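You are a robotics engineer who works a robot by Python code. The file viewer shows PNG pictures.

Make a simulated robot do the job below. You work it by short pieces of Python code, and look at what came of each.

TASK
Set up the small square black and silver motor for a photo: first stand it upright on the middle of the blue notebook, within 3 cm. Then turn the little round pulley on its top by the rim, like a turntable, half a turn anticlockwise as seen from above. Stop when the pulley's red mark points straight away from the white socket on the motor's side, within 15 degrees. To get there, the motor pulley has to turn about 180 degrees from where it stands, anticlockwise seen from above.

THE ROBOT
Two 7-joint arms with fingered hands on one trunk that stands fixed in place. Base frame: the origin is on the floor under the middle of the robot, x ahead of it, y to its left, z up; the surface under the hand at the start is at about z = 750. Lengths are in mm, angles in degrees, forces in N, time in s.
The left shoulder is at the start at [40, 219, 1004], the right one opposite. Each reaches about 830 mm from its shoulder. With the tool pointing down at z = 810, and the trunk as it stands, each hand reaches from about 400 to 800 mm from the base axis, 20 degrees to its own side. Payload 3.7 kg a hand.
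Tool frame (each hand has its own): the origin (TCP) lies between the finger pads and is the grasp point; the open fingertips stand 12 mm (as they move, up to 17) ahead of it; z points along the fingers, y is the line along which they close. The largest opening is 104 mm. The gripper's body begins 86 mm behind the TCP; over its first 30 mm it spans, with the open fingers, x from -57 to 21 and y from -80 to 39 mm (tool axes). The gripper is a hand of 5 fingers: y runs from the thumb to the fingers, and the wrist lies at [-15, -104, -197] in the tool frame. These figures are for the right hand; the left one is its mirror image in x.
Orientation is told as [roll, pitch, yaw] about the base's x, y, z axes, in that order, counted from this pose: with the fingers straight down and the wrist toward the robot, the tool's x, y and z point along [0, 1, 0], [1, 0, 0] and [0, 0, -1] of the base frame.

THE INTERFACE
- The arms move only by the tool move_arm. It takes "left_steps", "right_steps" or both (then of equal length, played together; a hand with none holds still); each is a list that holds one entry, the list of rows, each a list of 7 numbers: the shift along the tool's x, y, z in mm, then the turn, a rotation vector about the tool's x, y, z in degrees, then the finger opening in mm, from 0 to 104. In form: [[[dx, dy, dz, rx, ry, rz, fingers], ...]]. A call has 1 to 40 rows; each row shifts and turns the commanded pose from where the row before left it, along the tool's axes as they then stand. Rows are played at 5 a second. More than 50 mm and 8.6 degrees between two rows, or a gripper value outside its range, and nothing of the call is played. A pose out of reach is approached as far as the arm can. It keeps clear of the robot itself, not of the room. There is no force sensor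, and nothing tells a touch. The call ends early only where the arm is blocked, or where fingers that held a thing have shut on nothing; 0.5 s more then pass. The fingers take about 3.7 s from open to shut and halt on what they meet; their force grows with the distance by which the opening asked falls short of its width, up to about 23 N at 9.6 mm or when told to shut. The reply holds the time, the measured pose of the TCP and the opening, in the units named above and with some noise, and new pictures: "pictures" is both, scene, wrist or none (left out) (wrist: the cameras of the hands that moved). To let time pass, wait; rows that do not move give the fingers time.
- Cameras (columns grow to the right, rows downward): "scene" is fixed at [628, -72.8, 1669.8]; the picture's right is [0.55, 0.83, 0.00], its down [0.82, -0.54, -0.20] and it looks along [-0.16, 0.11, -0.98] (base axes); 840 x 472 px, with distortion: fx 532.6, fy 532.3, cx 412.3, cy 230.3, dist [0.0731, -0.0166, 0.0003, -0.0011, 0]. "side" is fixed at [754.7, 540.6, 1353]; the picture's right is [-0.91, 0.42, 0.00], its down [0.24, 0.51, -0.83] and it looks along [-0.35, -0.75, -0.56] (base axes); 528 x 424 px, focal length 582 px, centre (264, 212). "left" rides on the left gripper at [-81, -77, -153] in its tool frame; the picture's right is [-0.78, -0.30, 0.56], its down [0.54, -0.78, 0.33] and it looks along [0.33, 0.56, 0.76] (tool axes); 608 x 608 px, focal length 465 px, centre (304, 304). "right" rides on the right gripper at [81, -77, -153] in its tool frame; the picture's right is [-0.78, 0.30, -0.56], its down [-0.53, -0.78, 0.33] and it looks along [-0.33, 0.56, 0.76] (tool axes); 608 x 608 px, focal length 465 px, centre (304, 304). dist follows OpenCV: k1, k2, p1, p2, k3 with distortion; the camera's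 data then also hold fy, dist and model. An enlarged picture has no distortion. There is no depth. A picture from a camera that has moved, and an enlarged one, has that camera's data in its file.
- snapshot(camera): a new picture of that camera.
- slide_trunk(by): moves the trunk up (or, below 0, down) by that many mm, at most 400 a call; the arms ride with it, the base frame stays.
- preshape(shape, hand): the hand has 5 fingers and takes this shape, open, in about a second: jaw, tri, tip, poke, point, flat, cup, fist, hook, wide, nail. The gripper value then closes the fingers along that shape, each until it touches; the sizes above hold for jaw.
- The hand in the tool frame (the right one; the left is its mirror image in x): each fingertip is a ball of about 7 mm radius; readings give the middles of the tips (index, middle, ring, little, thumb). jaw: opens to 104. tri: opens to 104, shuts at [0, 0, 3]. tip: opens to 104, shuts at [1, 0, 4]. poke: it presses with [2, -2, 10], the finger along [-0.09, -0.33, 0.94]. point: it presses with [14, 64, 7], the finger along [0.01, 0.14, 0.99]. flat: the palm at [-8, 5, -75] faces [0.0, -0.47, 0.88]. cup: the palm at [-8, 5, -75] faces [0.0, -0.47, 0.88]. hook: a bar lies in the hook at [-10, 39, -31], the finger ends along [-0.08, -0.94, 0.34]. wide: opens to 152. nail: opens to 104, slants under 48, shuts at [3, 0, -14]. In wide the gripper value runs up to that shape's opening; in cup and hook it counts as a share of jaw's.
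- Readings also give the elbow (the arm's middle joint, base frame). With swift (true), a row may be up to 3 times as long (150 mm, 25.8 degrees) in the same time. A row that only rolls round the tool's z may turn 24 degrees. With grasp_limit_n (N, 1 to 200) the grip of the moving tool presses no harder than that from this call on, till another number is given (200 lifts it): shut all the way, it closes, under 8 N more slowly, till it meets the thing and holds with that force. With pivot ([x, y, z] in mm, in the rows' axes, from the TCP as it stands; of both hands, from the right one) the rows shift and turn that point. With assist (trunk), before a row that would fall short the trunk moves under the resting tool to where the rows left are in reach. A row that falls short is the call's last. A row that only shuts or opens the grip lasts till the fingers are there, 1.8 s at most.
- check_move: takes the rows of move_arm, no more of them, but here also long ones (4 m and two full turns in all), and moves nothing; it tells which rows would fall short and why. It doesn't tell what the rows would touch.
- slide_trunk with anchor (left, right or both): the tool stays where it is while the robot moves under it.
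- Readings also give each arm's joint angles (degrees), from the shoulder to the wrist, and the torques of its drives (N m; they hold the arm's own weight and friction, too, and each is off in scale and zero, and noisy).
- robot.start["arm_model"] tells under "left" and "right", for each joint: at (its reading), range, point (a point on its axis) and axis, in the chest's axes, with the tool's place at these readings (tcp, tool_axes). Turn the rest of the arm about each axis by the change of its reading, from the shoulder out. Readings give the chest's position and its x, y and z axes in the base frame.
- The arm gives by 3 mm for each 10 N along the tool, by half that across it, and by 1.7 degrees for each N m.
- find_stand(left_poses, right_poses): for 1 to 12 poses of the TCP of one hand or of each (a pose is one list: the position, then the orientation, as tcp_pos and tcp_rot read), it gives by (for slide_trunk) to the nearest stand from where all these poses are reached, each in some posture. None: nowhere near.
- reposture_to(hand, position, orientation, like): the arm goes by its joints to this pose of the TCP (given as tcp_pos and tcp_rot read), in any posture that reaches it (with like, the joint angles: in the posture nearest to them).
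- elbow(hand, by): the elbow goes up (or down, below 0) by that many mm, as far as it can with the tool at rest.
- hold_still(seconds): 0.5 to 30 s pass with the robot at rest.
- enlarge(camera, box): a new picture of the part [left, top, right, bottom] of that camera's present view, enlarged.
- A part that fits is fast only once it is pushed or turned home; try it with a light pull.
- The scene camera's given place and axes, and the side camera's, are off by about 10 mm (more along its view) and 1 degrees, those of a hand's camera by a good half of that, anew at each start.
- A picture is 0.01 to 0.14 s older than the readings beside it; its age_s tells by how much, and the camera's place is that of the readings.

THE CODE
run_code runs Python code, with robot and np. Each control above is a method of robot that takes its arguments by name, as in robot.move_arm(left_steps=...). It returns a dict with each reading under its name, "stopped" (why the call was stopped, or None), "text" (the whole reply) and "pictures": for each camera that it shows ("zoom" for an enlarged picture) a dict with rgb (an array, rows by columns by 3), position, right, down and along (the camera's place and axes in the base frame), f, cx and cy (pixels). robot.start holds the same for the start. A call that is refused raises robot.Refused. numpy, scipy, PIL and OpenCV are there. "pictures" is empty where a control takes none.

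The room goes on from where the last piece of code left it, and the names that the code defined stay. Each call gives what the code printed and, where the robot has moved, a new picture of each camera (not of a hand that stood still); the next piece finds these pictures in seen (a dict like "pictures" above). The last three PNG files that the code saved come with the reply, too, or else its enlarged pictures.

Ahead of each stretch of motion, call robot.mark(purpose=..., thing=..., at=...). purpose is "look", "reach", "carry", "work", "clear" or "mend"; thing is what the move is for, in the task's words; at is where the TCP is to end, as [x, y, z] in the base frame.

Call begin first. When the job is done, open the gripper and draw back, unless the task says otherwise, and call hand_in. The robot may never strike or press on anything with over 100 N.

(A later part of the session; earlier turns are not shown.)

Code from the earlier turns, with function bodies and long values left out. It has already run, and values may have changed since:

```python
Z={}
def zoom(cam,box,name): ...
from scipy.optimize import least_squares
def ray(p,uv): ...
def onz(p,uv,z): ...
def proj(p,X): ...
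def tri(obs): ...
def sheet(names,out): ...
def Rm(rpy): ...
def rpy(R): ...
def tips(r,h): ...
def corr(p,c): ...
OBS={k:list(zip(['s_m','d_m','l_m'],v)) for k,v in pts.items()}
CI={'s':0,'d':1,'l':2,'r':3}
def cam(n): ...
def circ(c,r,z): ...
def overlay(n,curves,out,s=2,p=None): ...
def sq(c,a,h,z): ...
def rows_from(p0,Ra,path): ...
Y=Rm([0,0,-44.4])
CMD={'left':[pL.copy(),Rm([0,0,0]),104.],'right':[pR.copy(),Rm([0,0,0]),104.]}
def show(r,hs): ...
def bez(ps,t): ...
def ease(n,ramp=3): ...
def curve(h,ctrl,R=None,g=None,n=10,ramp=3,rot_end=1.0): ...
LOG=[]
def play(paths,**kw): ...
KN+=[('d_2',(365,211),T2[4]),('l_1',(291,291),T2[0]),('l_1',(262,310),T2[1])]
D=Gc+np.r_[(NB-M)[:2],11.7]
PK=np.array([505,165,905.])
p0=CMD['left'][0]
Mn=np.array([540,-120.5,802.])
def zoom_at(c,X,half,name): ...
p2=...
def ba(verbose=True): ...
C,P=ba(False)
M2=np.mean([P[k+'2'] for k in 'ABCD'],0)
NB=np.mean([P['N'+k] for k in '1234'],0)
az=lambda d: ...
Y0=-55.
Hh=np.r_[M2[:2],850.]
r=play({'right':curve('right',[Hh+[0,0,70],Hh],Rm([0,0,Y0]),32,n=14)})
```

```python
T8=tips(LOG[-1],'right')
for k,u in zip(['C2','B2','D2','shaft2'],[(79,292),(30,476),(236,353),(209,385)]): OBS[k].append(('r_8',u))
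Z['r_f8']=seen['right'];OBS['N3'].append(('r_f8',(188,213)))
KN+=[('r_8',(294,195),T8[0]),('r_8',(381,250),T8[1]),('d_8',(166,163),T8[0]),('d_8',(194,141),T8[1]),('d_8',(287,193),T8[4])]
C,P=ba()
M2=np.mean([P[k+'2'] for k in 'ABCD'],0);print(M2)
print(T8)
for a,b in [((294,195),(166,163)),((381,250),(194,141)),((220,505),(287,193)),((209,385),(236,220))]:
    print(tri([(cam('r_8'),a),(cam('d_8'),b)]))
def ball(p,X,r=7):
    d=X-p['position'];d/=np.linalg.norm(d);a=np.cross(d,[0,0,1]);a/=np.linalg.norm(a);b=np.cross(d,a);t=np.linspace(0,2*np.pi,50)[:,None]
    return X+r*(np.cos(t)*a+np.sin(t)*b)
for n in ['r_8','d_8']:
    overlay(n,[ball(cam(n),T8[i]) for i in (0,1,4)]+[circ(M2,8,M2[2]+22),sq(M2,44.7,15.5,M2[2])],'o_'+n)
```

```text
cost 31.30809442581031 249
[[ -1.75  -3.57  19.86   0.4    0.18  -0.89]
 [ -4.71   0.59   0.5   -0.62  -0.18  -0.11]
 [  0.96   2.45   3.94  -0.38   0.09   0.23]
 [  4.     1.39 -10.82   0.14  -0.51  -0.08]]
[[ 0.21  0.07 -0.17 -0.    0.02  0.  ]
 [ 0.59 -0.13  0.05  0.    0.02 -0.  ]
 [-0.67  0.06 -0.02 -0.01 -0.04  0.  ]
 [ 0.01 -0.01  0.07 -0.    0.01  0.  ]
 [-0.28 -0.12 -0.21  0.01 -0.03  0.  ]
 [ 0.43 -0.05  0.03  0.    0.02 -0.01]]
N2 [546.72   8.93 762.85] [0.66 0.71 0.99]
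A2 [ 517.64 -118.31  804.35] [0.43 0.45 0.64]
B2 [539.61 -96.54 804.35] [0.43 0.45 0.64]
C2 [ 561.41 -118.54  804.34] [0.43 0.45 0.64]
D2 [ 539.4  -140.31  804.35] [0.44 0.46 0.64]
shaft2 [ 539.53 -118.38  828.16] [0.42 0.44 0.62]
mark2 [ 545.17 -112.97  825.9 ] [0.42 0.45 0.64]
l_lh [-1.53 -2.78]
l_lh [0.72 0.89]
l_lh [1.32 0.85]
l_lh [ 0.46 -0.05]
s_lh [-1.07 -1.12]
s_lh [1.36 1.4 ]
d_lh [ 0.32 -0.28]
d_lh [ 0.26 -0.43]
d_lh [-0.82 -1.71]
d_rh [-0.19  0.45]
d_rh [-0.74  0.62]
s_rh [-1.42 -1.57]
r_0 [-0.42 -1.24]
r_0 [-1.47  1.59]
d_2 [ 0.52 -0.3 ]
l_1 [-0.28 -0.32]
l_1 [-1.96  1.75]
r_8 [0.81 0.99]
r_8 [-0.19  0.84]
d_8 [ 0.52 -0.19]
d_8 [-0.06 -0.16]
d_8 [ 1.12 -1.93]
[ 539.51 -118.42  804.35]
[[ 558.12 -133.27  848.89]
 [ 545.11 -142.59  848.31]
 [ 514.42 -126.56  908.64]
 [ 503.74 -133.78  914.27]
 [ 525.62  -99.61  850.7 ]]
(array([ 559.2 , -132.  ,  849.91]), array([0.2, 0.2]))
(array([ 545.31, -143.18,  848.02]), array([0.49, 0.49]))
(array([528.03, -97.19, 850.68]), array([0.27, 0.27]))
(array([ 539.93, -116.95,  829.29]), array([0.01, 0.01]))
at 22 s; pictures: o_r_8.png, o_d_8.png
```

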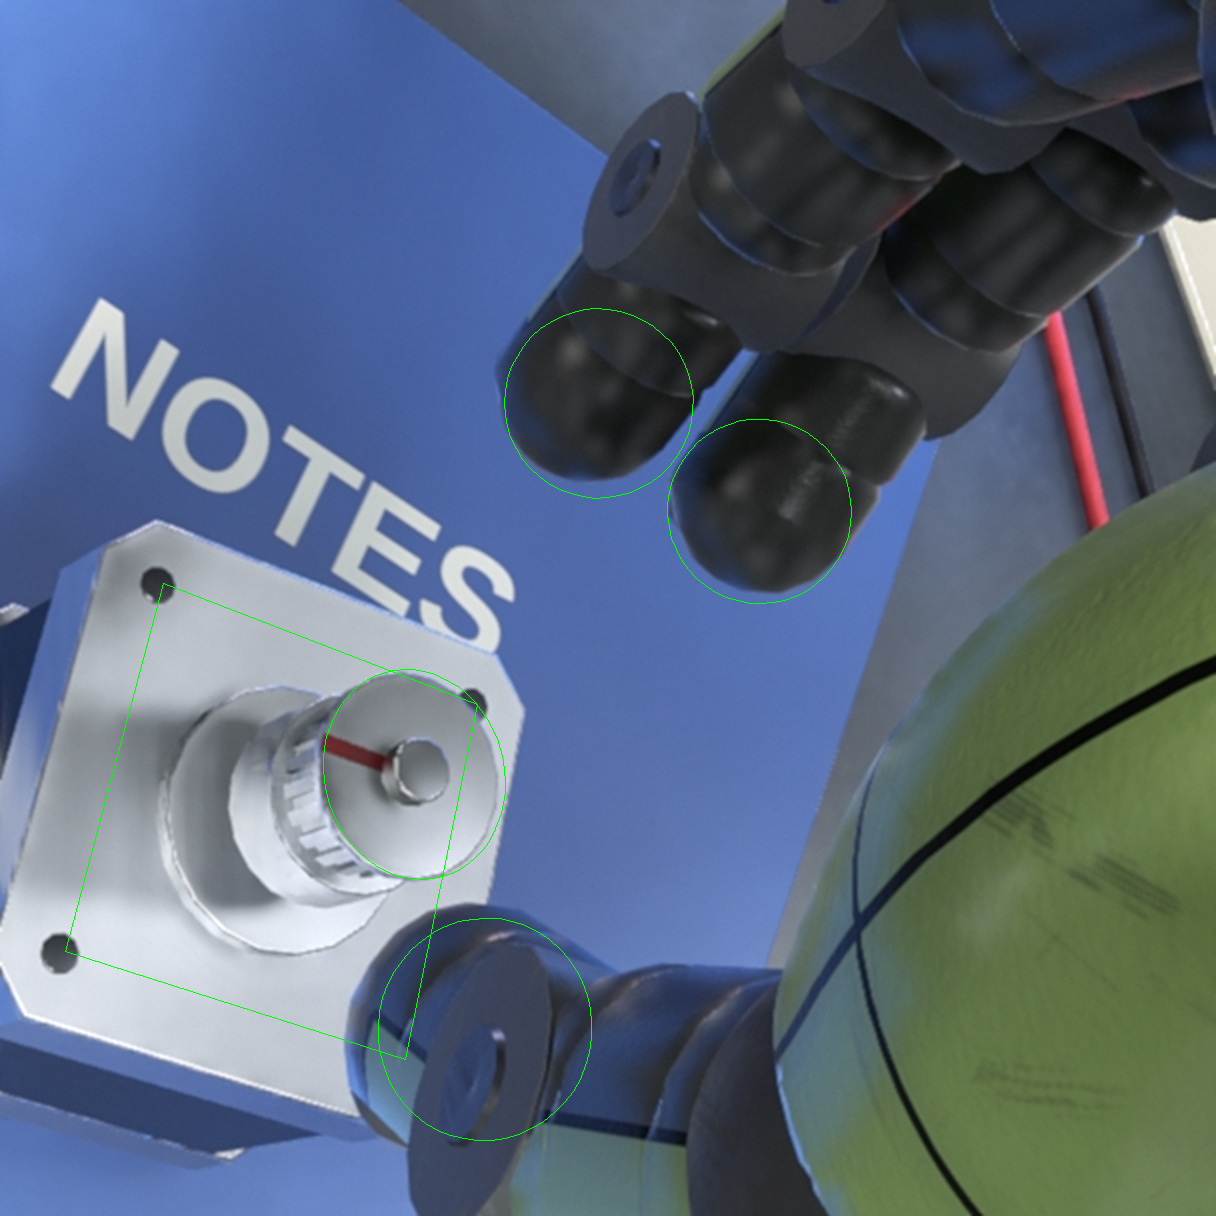

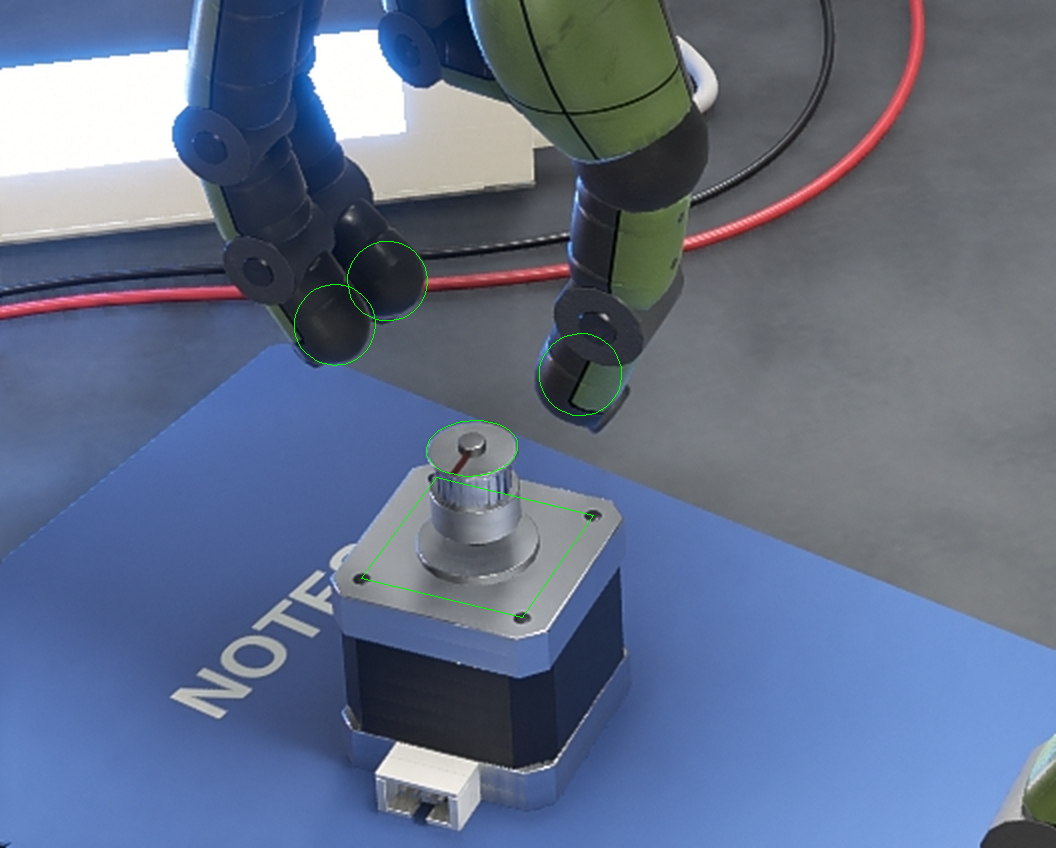

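```python
robot.mark(purpose='reach',thing='pulley',at=[539.4,-117.8,823.2])
tgt=CMD['right'][0]+[0.6,1.4,-29.5]
r=play({'right':curve('right',[tgt],g=26,n=5)})
zoom('right',[230,280,400,450],'r_9');zoom('side',[175,205,255,285],'d_9')
T9=tips(r,'right')
for n in ['r_9','d_9']:
    overlay(n,[ball(cam(n),T9[i]) for i in (0,1,4)]+[circ(M2,8,M2[2]+22),sq(M2,44.7,15.5,M2[2])],'o_'+n)
print(Rm(r['right_tcp_rot']).T@(M2+[0,0,22]-r['right_tcp_pos']))
```

```text
t 23.8 stopped None chest [1.8, -0.4, 1004.3]
  right tcp_pos [540.7, -118.2, 822.5]
  right tcp_rot [-0.1, 0.0, -55.1]
  right grip_width 27.6
  right fingertips [[8.4, 19.5, 4.0], [-8.3, 20.4, 3.4], [-24.8, -6.7, -55.3], [-37.1, -7.9, -61.7], [-0.1, -21.8, 3.2]]
  right joint angles [102.6, 18.7, -104.2, 89.3, 71.4, -101.0, 122.9]
  right joint torques [17.42, 0.94, 5.48, -1.99, -0.65, -0.38, 0.01]
  right elbow [339.7, -300.4, 1067.2]
  cmd [ 540.15 -117.03  820.5 ] [  0.   0. -55.] 26.0
["right joints allow a turn about the tool's z of: [90.0, -210.0]"]
r_9 (608, 608, 3) {'position': array([564.1,  -7.8, 973.8]), 'right': array([-0.47, -0.68,  0.56]), 'down': array([-0.88,  0.33, -0.33]), 'along': array([ 0.04, -0.65, -0.76]), 'f': 1664.4, 'cx': 264.7, 'cy': 85.8, 'age_s': 0.033}
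d_9 (424, 528, 3) {'position': array([ 754.7,  540.6, 1353. ]), 'right': array([-0.91,  0.42,  0.  ]), 'down': array([ 0.24,  0.51, -0.83]), 'along': array([-0.35, -0.75, -0.56]), 'f': 3087.1, 'cx': 523.7, 'cy': 37.1, 'age_s': 0.067}
[-1.11 -0.49 -3.85]
at 24 s; pictures: scene, right, side, d_9.png, o_r_9.png, o_d_9.png
```

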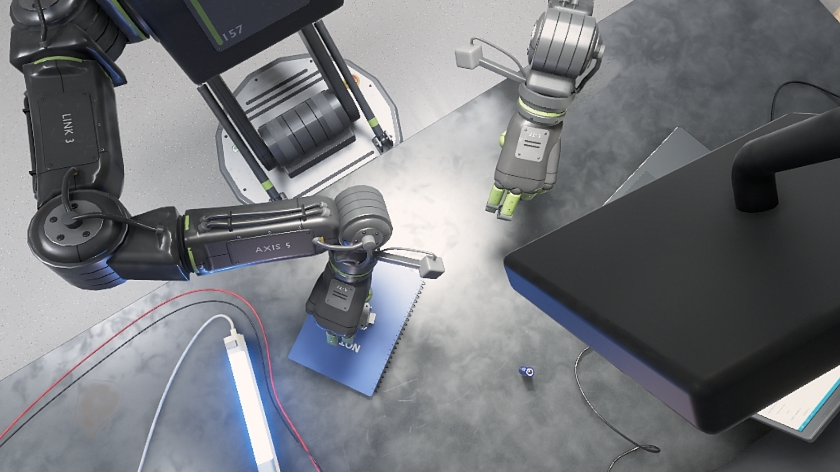

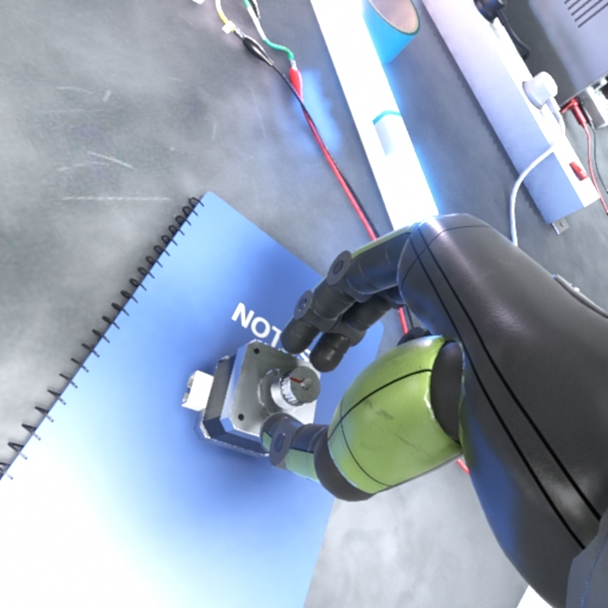

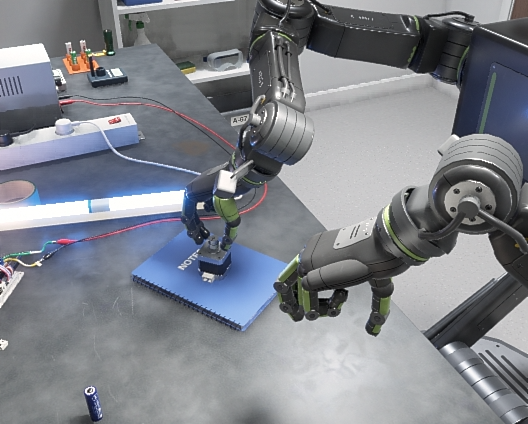

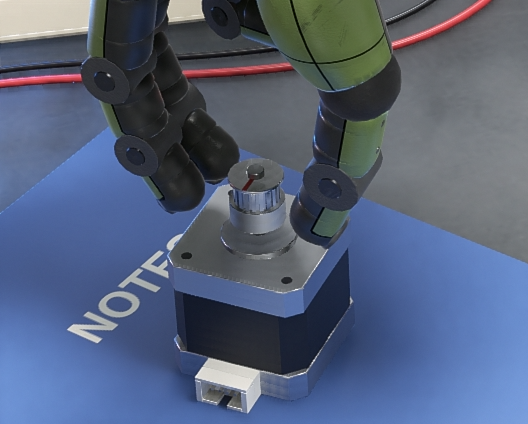

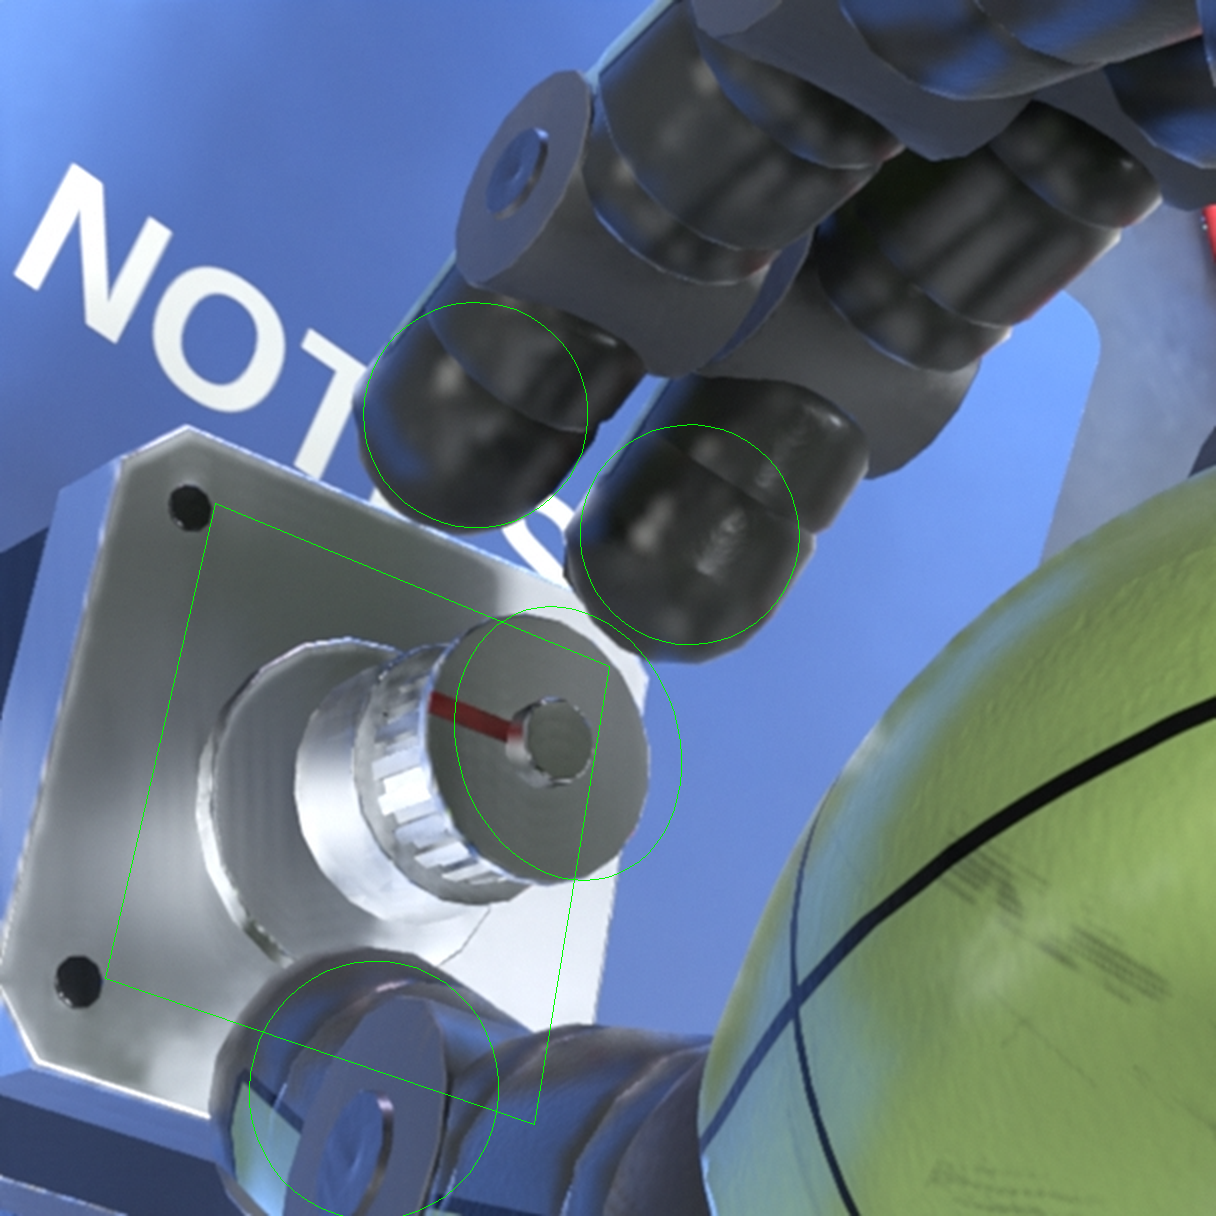

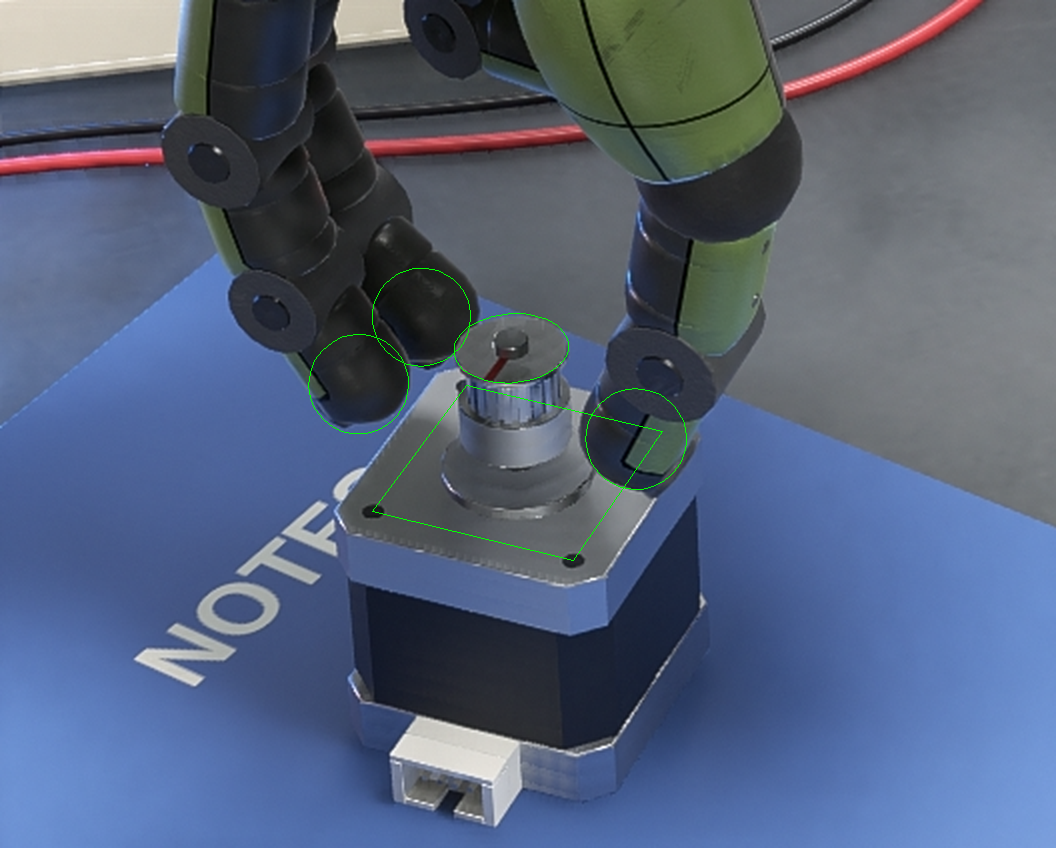

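```python
r=play({'right':[(CMD['right'][0],CMD['right'][1],0.)]},grasp_limit_n=6)
def look(i):
    zoom('right',[230,280,400,450],f'r_{i}');zoom('side',[175,205,255,285],f'd_{i}')
    T=tips(LOG[-1],'right')
    for n in [f'r_{i}',f'd_{i}']:
        overlay(n,[circ(M2,8,M2[2]+22),sq(M2,44.7,15.5,M2[2])],'o_'+n[0],s=1 if n[0]=='r' else 2)
look(10)
```

```text
t 25.5 stopped None chest [1.7, -0.2, 1004.3]
  right tcp_pos [540.3, -119.2, 823.6]
  right tcp_rot [-0.1, 0.0, -55.1]
  right grip_width 7.0
  right fingertips [[7.7, 9.9, 3.7], [-9.3, 11.9, 3.4], [-26.0, -7.4, -60.4], [-36.2, -7.6, -66.3], [0.2, -13.2, 3.6]]
  right joint angles [102.6, 18.7, -104.2, 89.3, 71.4, -101.1, 122.8]
  right joint torques [16.28, 0.08, 5.24, -1.81, -0.58, -0.46, -0.04]
  right elbow [339.7, -300.4, 1067.2]
  cmd [ 540.15 -117.03  820.5 ] [  0.   0. -55.] 0.0
["right joints allow a turn about the tool's z of: [90.0, -210.0]"]
r_10 (608, 608, 3) {'position': array([564.8,  -6.7, 976. ]), 'right': array([-0.47, -0.68,  0.56]), 'down': array([-0.88,  0.33, -0.33]), 'along': array([ 0.04, -0.65, -0.76]), 'f': 1664.4, 'cx': 264.7, 'cy': 85.8, 'age_s': 0.034}
d_10 (424, 528, 3) {'position': array([ 754.7,  540.6, 1353. ]), 'right': array([-0.91,  0.42,  0.  ]), 'down': array([ 0.24,  0.51, -0.83]), 'along': array([-0.35, -0.75, -0.56]), 'f': 3087.1, 'cx': 523.7, 'cy': 37.1, 'age_s': 0.102}
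at 25 s; pictures: scene, right, side, d_10.png, o_r.png, o_d.png
```

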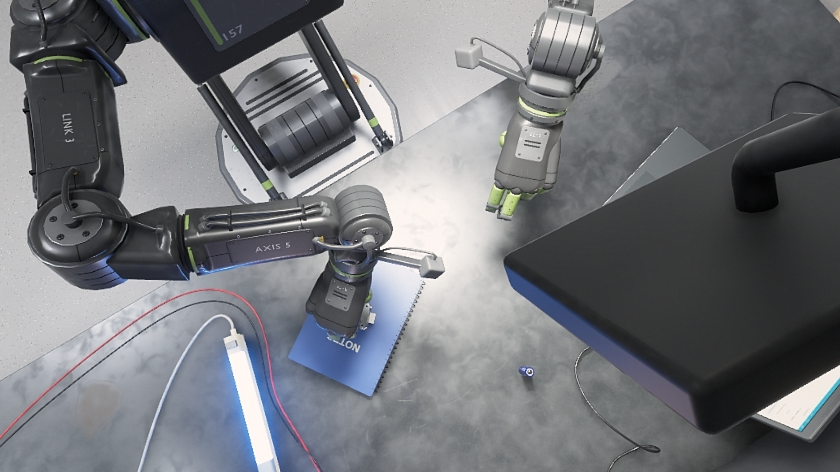

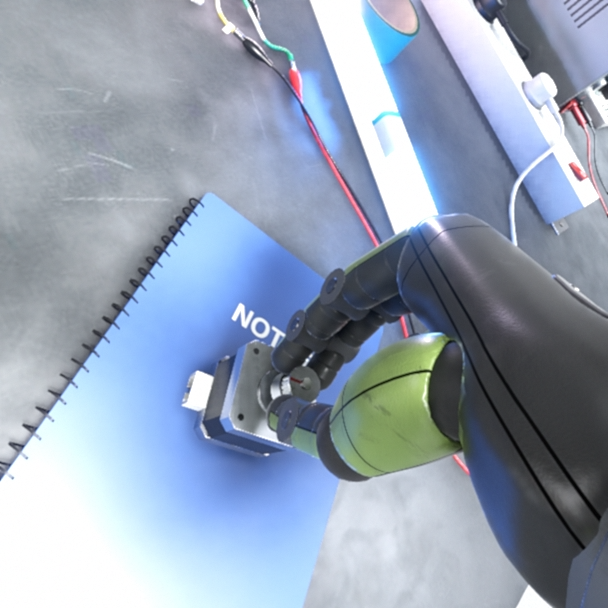

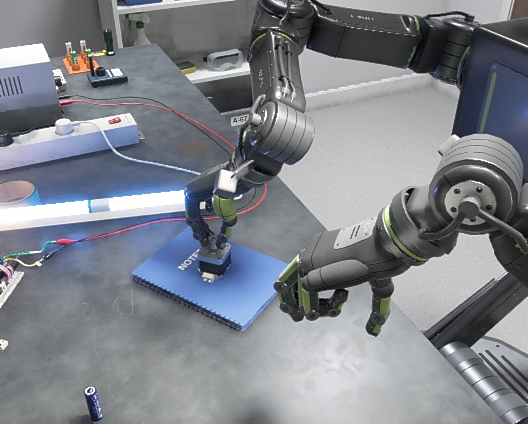

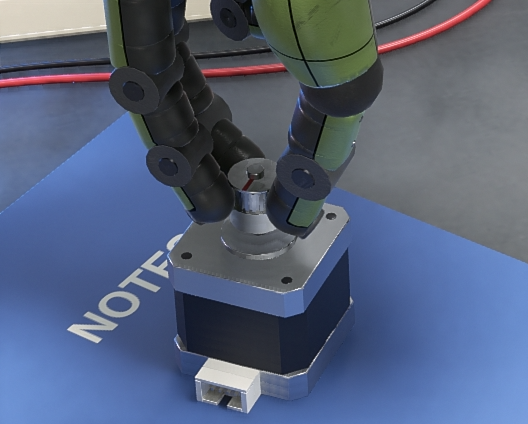

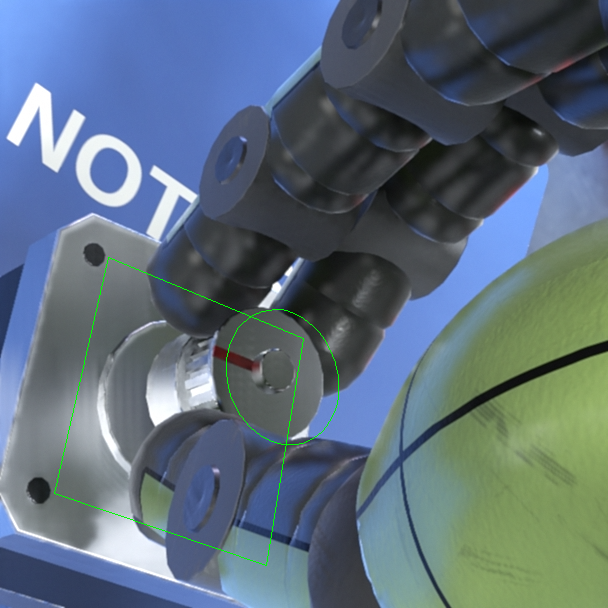

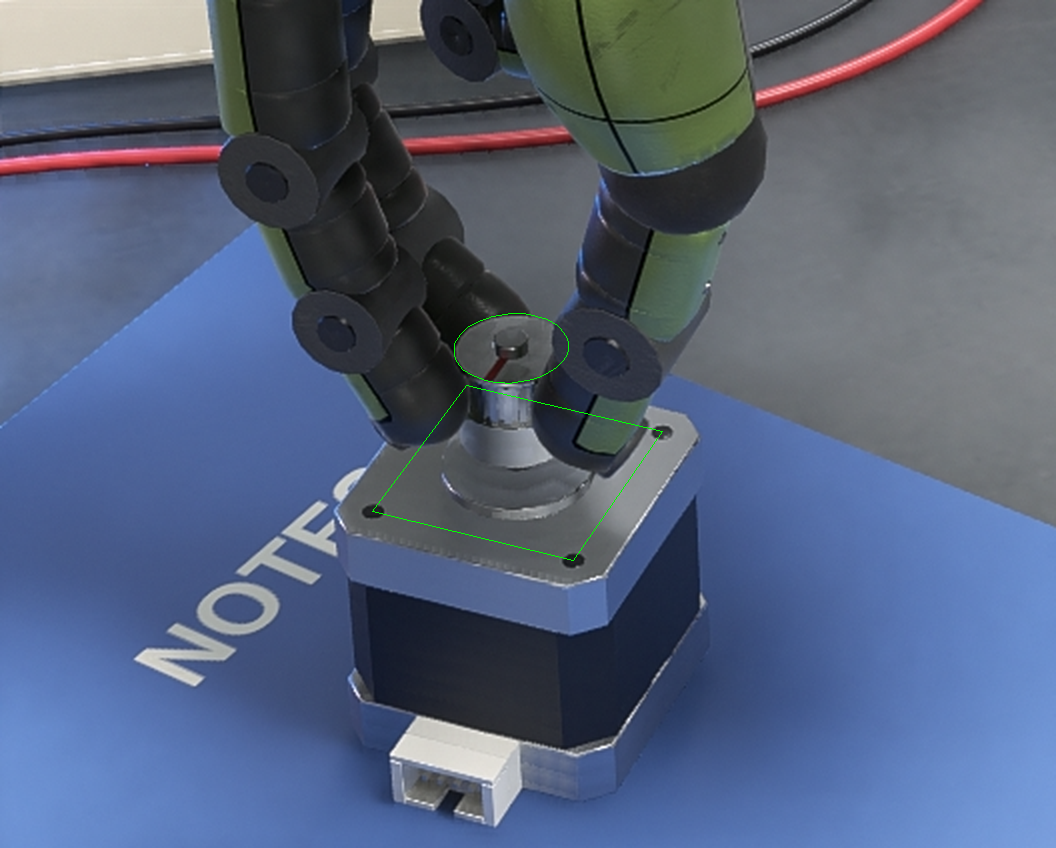

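```python
robot.mark(purpose='work',thing='pulley',at=[539.8,-118.4,823.])
r=play({'right':curve('right',[CMD['right'][0]],Rm([0,0,-5]),n=9,ramp=2)})
look(11)
```

```text
t 28.2 stopped None chest [1.3, 0.4, 1003.2]
  right tcp_pos [539.2, -118.3, 822.3]
  right tcp_rot [-0.1, -0.2, -5.0]
  right grip_width 8.3
  right fingertips [[9.2, 9.0, 3.5], [-8.4, 9.6, 4.3], [-25.9, -4.9, -64.7], [-37.5, -5.5, -69.6], [1.3, -11.8, 3.3]]
  right joint angles [104.4, 34.8, -105.2, 105.1, 62.2, -72.1, 82.2]
  right joint torques [13.91, -1.62, 6.26, -1.3, -0.46, 0.25, 0.02]
  right elbow [302.8, -382.7, 1066.8]
  cmd [ 540.15 -117.03  820.5 ] [ 0.  0. -5.] 0.0
["right joints allow a turn about the tool's z of: [140.0, -160.0]"]
r_11 (608, 608, 3) {'position': array([469.3, -30.4, 974.4]), 'right': array([ 0.22, -0.8 ,  0.56]), 'down': array([-0.82, -0.46, -0.34]), 'along': array([ 0.53, -0.38, -0.76]), 'f': 1664.4, 'cx': 264.7, 'cy': 85.8, 'age_s': 0.036}
d_11 (424, 528, 3) {'position': array([ 754.7,  540.6, 1353. ]), 'right': array([-0.91,  0.42,  0.  ]), 'down': array([ 0.24,  0.51, -0.83]), 'along': array([-0.35, -0.75, -0.56]), 'f': 3087.1, 'cx': 523.7, 'cy': 37.1, 'age_s': 0.071}
at 28 s; pictures: scene, right, side, d_11.png, o_r.png, o_d.png
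```

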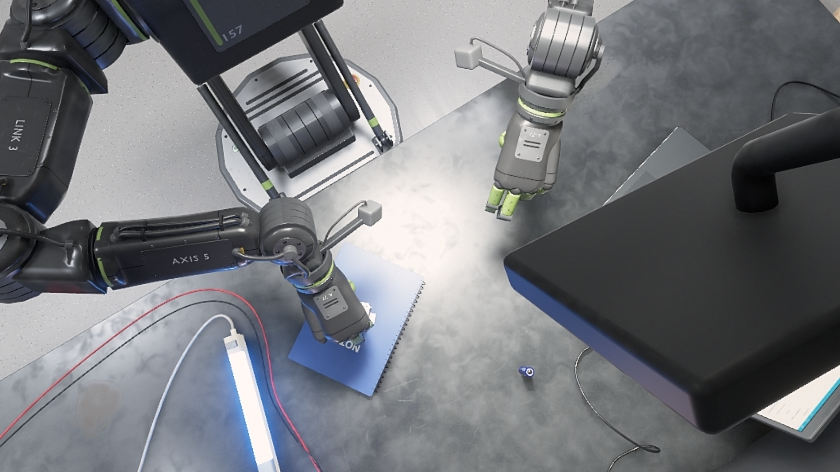

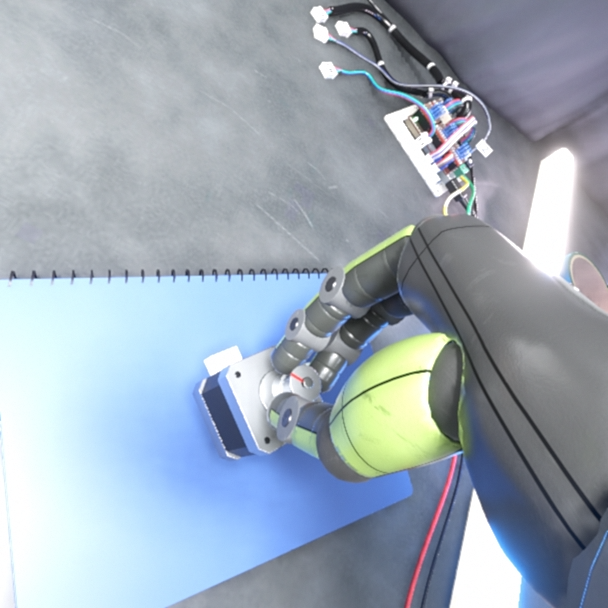

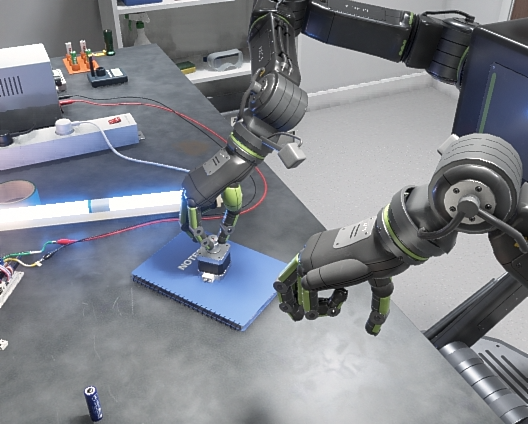

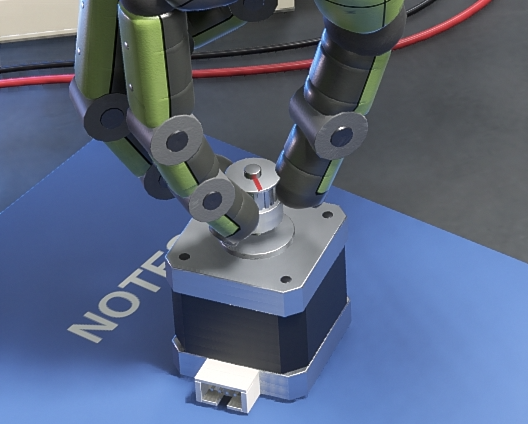

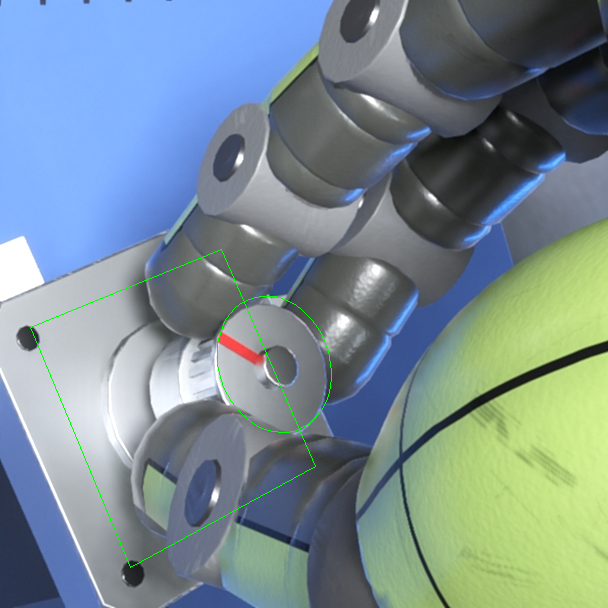

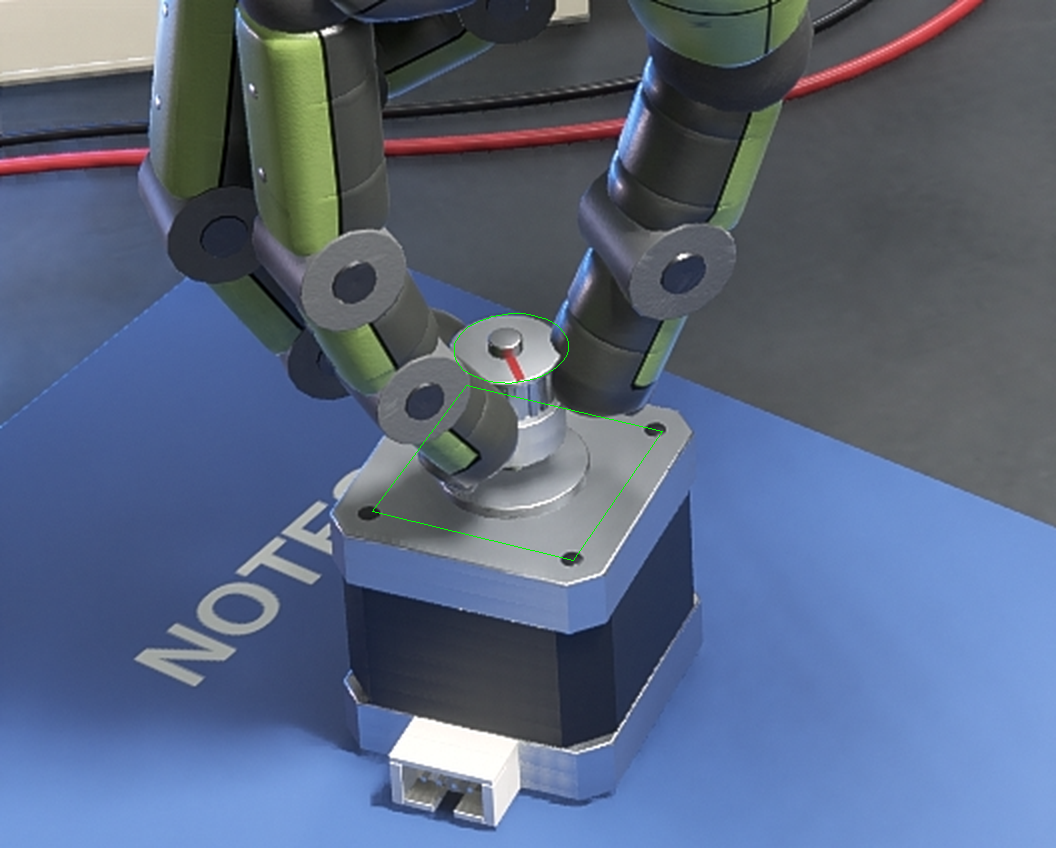

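```python
def mark_az(n,c=None):
    p=cam(n);im=p['rgb'].astype(float);c=M2 if c is None else c
    m=(im[...,0]>1.35*im[...,1]+8)&(im[...,0]>1.35*im[...,2]+8)
    v,u=np.nonzero(m);X=np.array([onz(p,(a+.5,b+.5),M2[2]+22) for a,b in zip(u,v)])[:,:2]
    X=X[np.linalg.norm(X-c[:2],axis=1)<12]
    m0=X.mean(0);w,V=np.linalg.eigh(np.cov(X.T));d=V[:,1]*np.sign(V[:,1]@(m0-c[:2]))
    return round(az(d),1),round(az(m0-c[:2]),1),len(X)
for n in ['s_7','d_7','r_7','r_10','d_10','r_11','d_11']: print(n,mark_az(n))
def body(n,uv):
    X={k:onz(cam(n),u,M2[2]) for k,u in uv.items()}
    ref={'A':(-15.5,15.5),'B':(15.5,15.5),'C':(15.5,-15.5),'D':(-15.5,-15.5)}
    a=np.array([complex(*ref[k]) for k in X]);b=np.array([complex(*X[k][:2]) for k in X])
    rot=np.sum((b-b.mean())*np.conj(a-a.mean()));rot/=abs(rot)
    return b.mean()-rot*a.mean(),np.degrees(np.angle(rot))
print(body('d_11',{'C':(184.5,256.5),'B':(286,279.5),'A':(327.5,214.5)}))
c=CMD['right'][0]
print(robot.check_move(right_steps=[rows_from(c,CMD['right'][1],[(c,Rm([0,0,a]),0) for a in range(0,166,5)])])['text'])
```

```text
s_7 (np.float64(44.9), np.float64(43.7), 160)
d_7 (np.float64(48.7), np.float64(44.6), 116)
r_7 (np.float64(44.3), np.float64(38.6), 228)
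r_10 (np.float64(45.2), np.float64(46.4), 434)
d_10 (np.float64(44.3), np.float64(45.2), 42)
r_11 (np.float64(86.8), np.float64(94.7), 571)
d_11 (np.float64(86.1), np.float64(74.3), 75)
(np.complex128(540.1767013679068-118.84062427108533j), np.float64(46.22483299230545))
every row is in reach
right fingertips at the last pose, as now bent (base frame): [[528.0, -124.0, 818.0], [532.0, -106.0, 818.0], [551.0, -95.0, 887.0], [554.0, -83.0, 892.0], [551.0, -122.0, 819.0]]
at 28 s; pictures: scene, side
```

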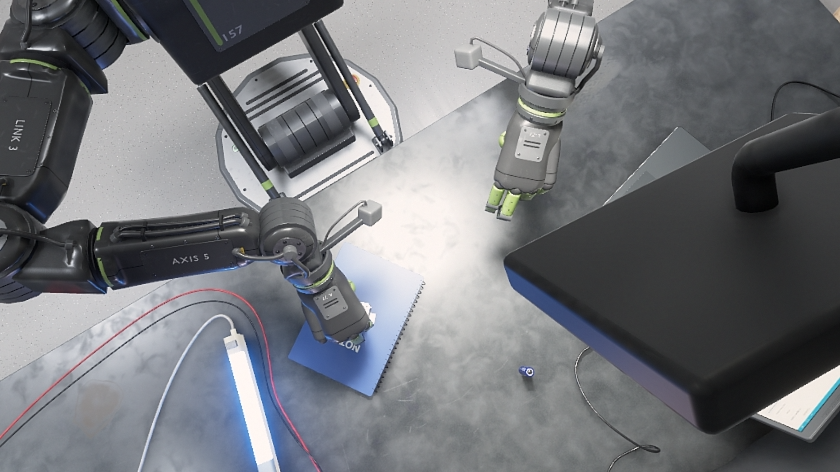

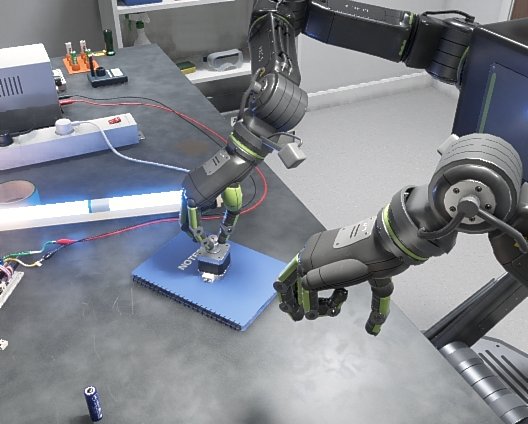

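```python
r=play({'right':curve('right',[CMD['right'][0]+[-0.3,0.2,-0.3]],Rm([0,0,100]),n=17,ramp=2)})
look(12)
for n in ['r_12','d_12']:
    try: print(n,mark_az(n))
    except Exception as e: print(n,'no mark')
```

```text
t 32.0 stopped None chest [1.6, 0.5, 1003.7]
  right tcp_pos [539.3, -116.7, 823.3]
  right tcp_rot [-0.1, -0.4, 100.2]
  right grip_width 7.0
  right fingertips [[8.2, 8.6, 4.2], [-8.4, 9.6, 4.3], [-25.9, -4.9, -64.7], [-37.5, -5.5, -69.6], [0.1, -11.7, 3.7]]
  right joint angles [90.3, 32.0, -87.1, 67.0, 123.4, -77.5, -68.2]
  right joint torques [15.82, 0.04, 5.41, 0.35, 0.52, 0.23, -0.04]
  right elbow [320.6, -369.5, 1006.6]
  cmd [ 539.85 -116.83  820.2 ] [  0.   0. 100.] 0.0
["right joints allow a turn about the tool's z of: [240.0, -50.0]"]
r_12 (608, 608, 3) {'position': array([ 474.4, -207.3,  973.7]), 'right': array([0.71, 0.42, 0.56]), 'down': array([ 0.66, -0.67, -0.34]), 'along': array([ 0.23,  0.61, -0.76]), 'f': 1664.4, 'cx': 264.7, 'cy': 85.8, 'age_s': 0.039}
d_12 (424, 528, 3) {'position': array([ 754.7,  540.6, 1353. ]), 'right': array([-0.91,  0.42,  0.  ]), 'down': array([ 0.24,  0.51, -0.83]), 'along': array([-0.35, -0.75, -0.56]), 'f': 3087.1, 'cx': 523.7, 'cy': 37.1, 'age_s': 0.074}
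r_12 (np.float64(-168.4), np.float64(-171.1), 505)
code22:7: RuntimeWarning: Mean of empty slice.
  m0=X.mean(0);w,V=np.linalg.eigh(np.cov(X.T));d=V[:,1]*np.sign(V[:,1]@(m0-c[:2]))
numpy/_core/_methods.py:136: RuntimeWarning: invalid value encountered in divide
  ret = um.true_divide(
numpy/lib/_function_base_impl.py:571: RuntimeWarning: Mean of empty slice.
  avg = a.mean(axis, **keepdims_kw)
code22:7: RuntimeWarning: Degrees of freedom <= 0 for slice
  m0=X.mean(0);w,V=np.linalg.eigh(np.cov(X.T));d=V[:,1]*np.sign(V[:,1]@(m0-c[:2]))
numpy/lib/_function_base_impl.py:2914: RuntimeWarning: divide by zero encountered in divide
  c *= np.true_divide(1, fact)
numpy/lib/_function_base_impl.py:2914: RuntimeWarning: invalid value encountered in multiply
  c *= np.true_divide(1, fact)
d_12 (np.float64(nan), np.float64(nan), 0)
at 32 s; pictures: scene, right, side, d_12.png, o_r.png, o_d.png
```

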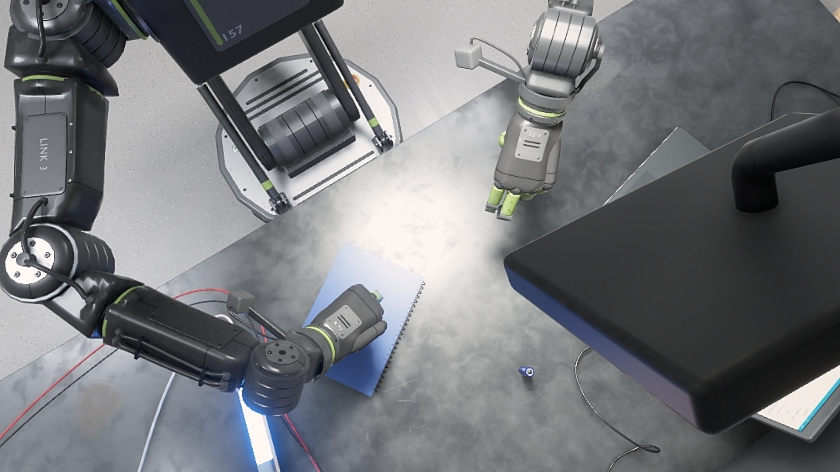

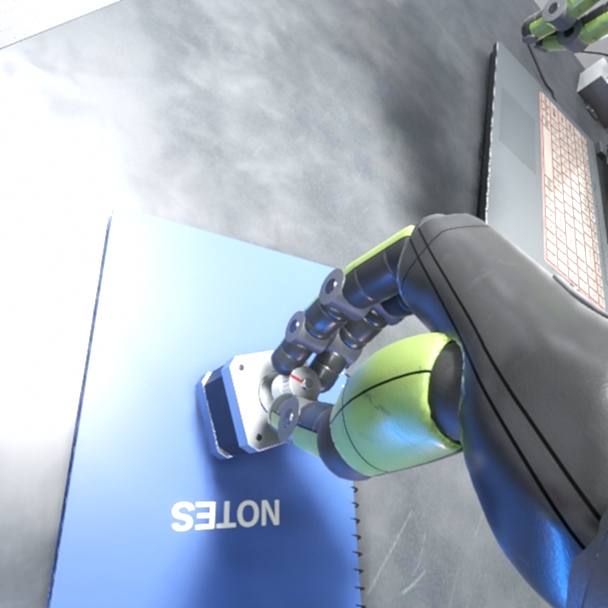

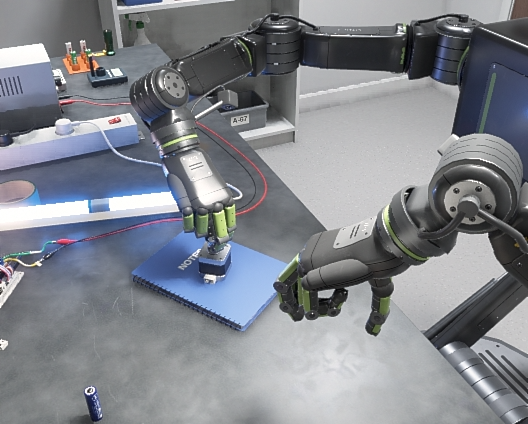

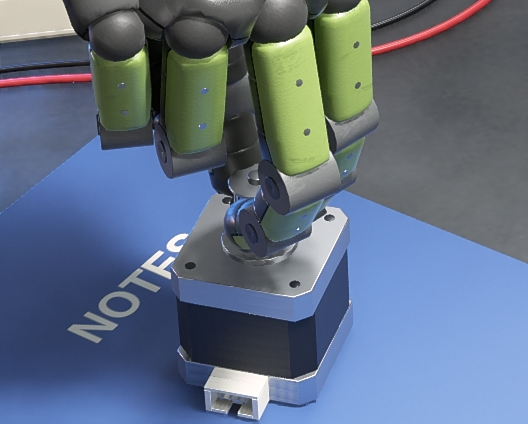

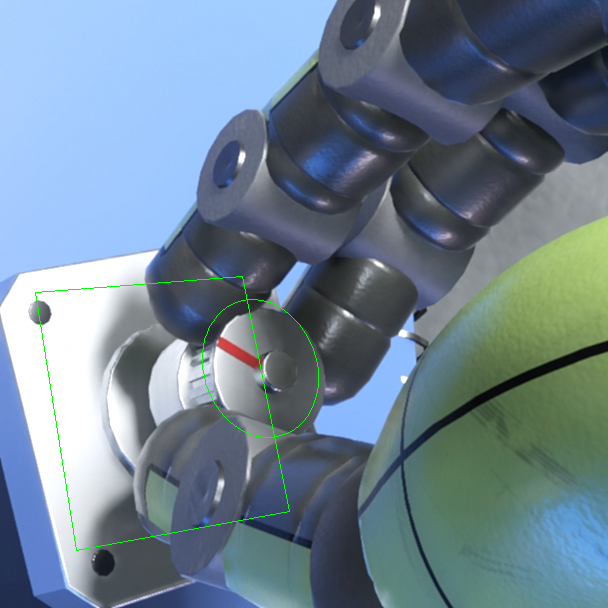

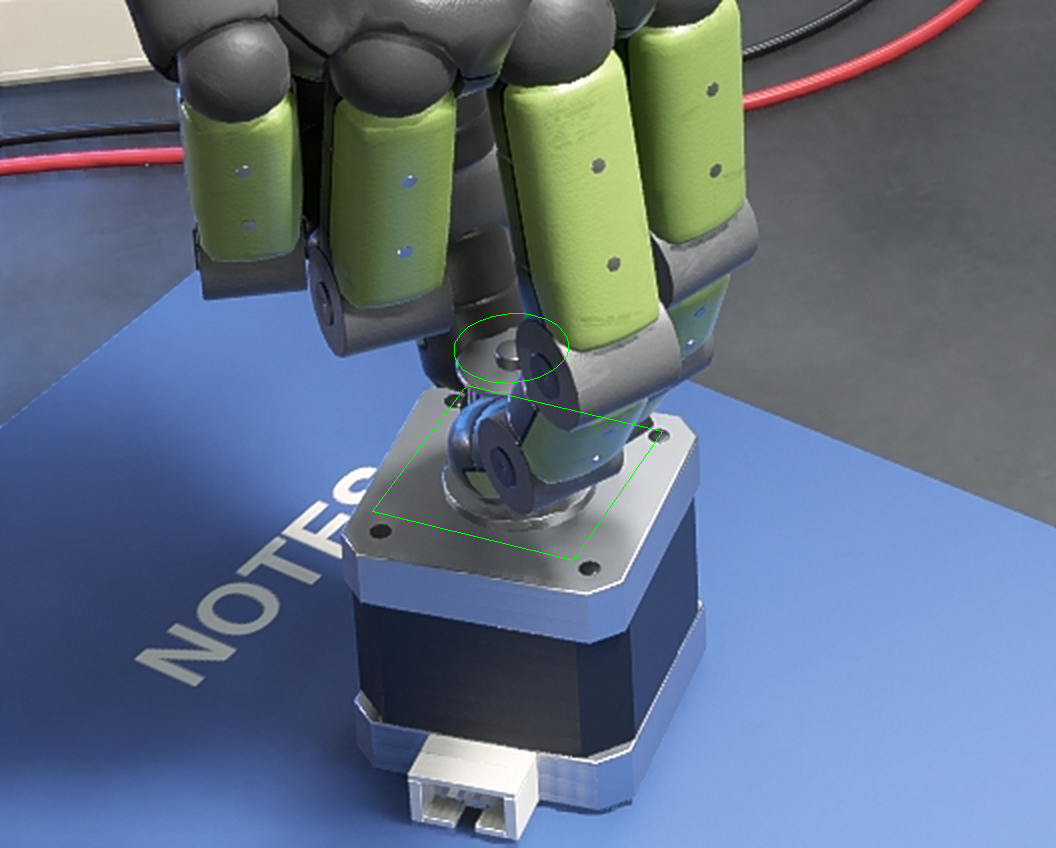

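```python
cb,ab=body('d_12',{'C':(190.5,265.5),'B':(294.5,284),'A':(329.5,217.5),'D':(227,200.5)});print(cb,ab)
rem=(ab+180)-191.6;print(rem)
r=play({'right':curve('right',[CMD['right'][0]+[0,0,-0.4]],Rm([0,0,100+rem+1.5]),n=7,ramp=2)})
look(13)
print(mark_az('r_13'))
```

```text
(540.1709919579223-115.8230655442996j) 50.176535620114265
38.57653562011427
t 33.7 stopped None chest [1.7, 0.9, 1003.7]
  right tcp_pos [539.8, -116.5, 823.1]
  right tcp_rot [-0.3, -0.1, 140.0]
  right grip_width 6.8
  right fingertips [[8.0, 8.4, 4.1], [-8.5, 11.3, 4.1], [-25.9, -4.9, -64.7], [-37.5, -5.5, -69.6], [-1.7, -11.8, 2.5]]
  right joint angles [90.1, 14.2, -85.0, 39.1, 121.1, -107.3, -109.0]
  right joint torques [17.73, -1.02, 3.88, 0.2, 0.45, -0.24, -0.01]
  right elbow [351.3, -279.1, 1008.4]
  cmd [ 539.85 -116.83  819.8 ] [  0.     0.   140.08] 0.0
["right joints allow a turn about the tool's z of: [280.0, -10.0]"]
r_13 (608, 608, 3) {'position': array([ 546.6, -228.2,  976. ]), 'right': array([0.27, 0.78, 0.56]), 'down': array([ 0.94, -0.09, -0.33]), 'along': array([-0.21,  0.62, -0.76]), 'f': 1664.4, 'cx': 264.7, 'cy': 85.8, 'age_s': 0.024}
d_13 (424, 528, 3) {'position': array([ 754.7,  540.6, 1353. ]), 'right': array([-0.91,  0.42,  0.  ]), 'down': array([ 0.24,  0.51, -0.83]), 'along': array([-0.35, -0.75, -0.56]), 'f': 3087.1, 'cx': 523.7, 'cy': 37.1, 'age_s': 0.092}
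(np.float64(-123.1), np.float64(-161.5), 436)
at 34 s; pictures: scene, right, side, d_13.png, o_r.png, o_d.png
```

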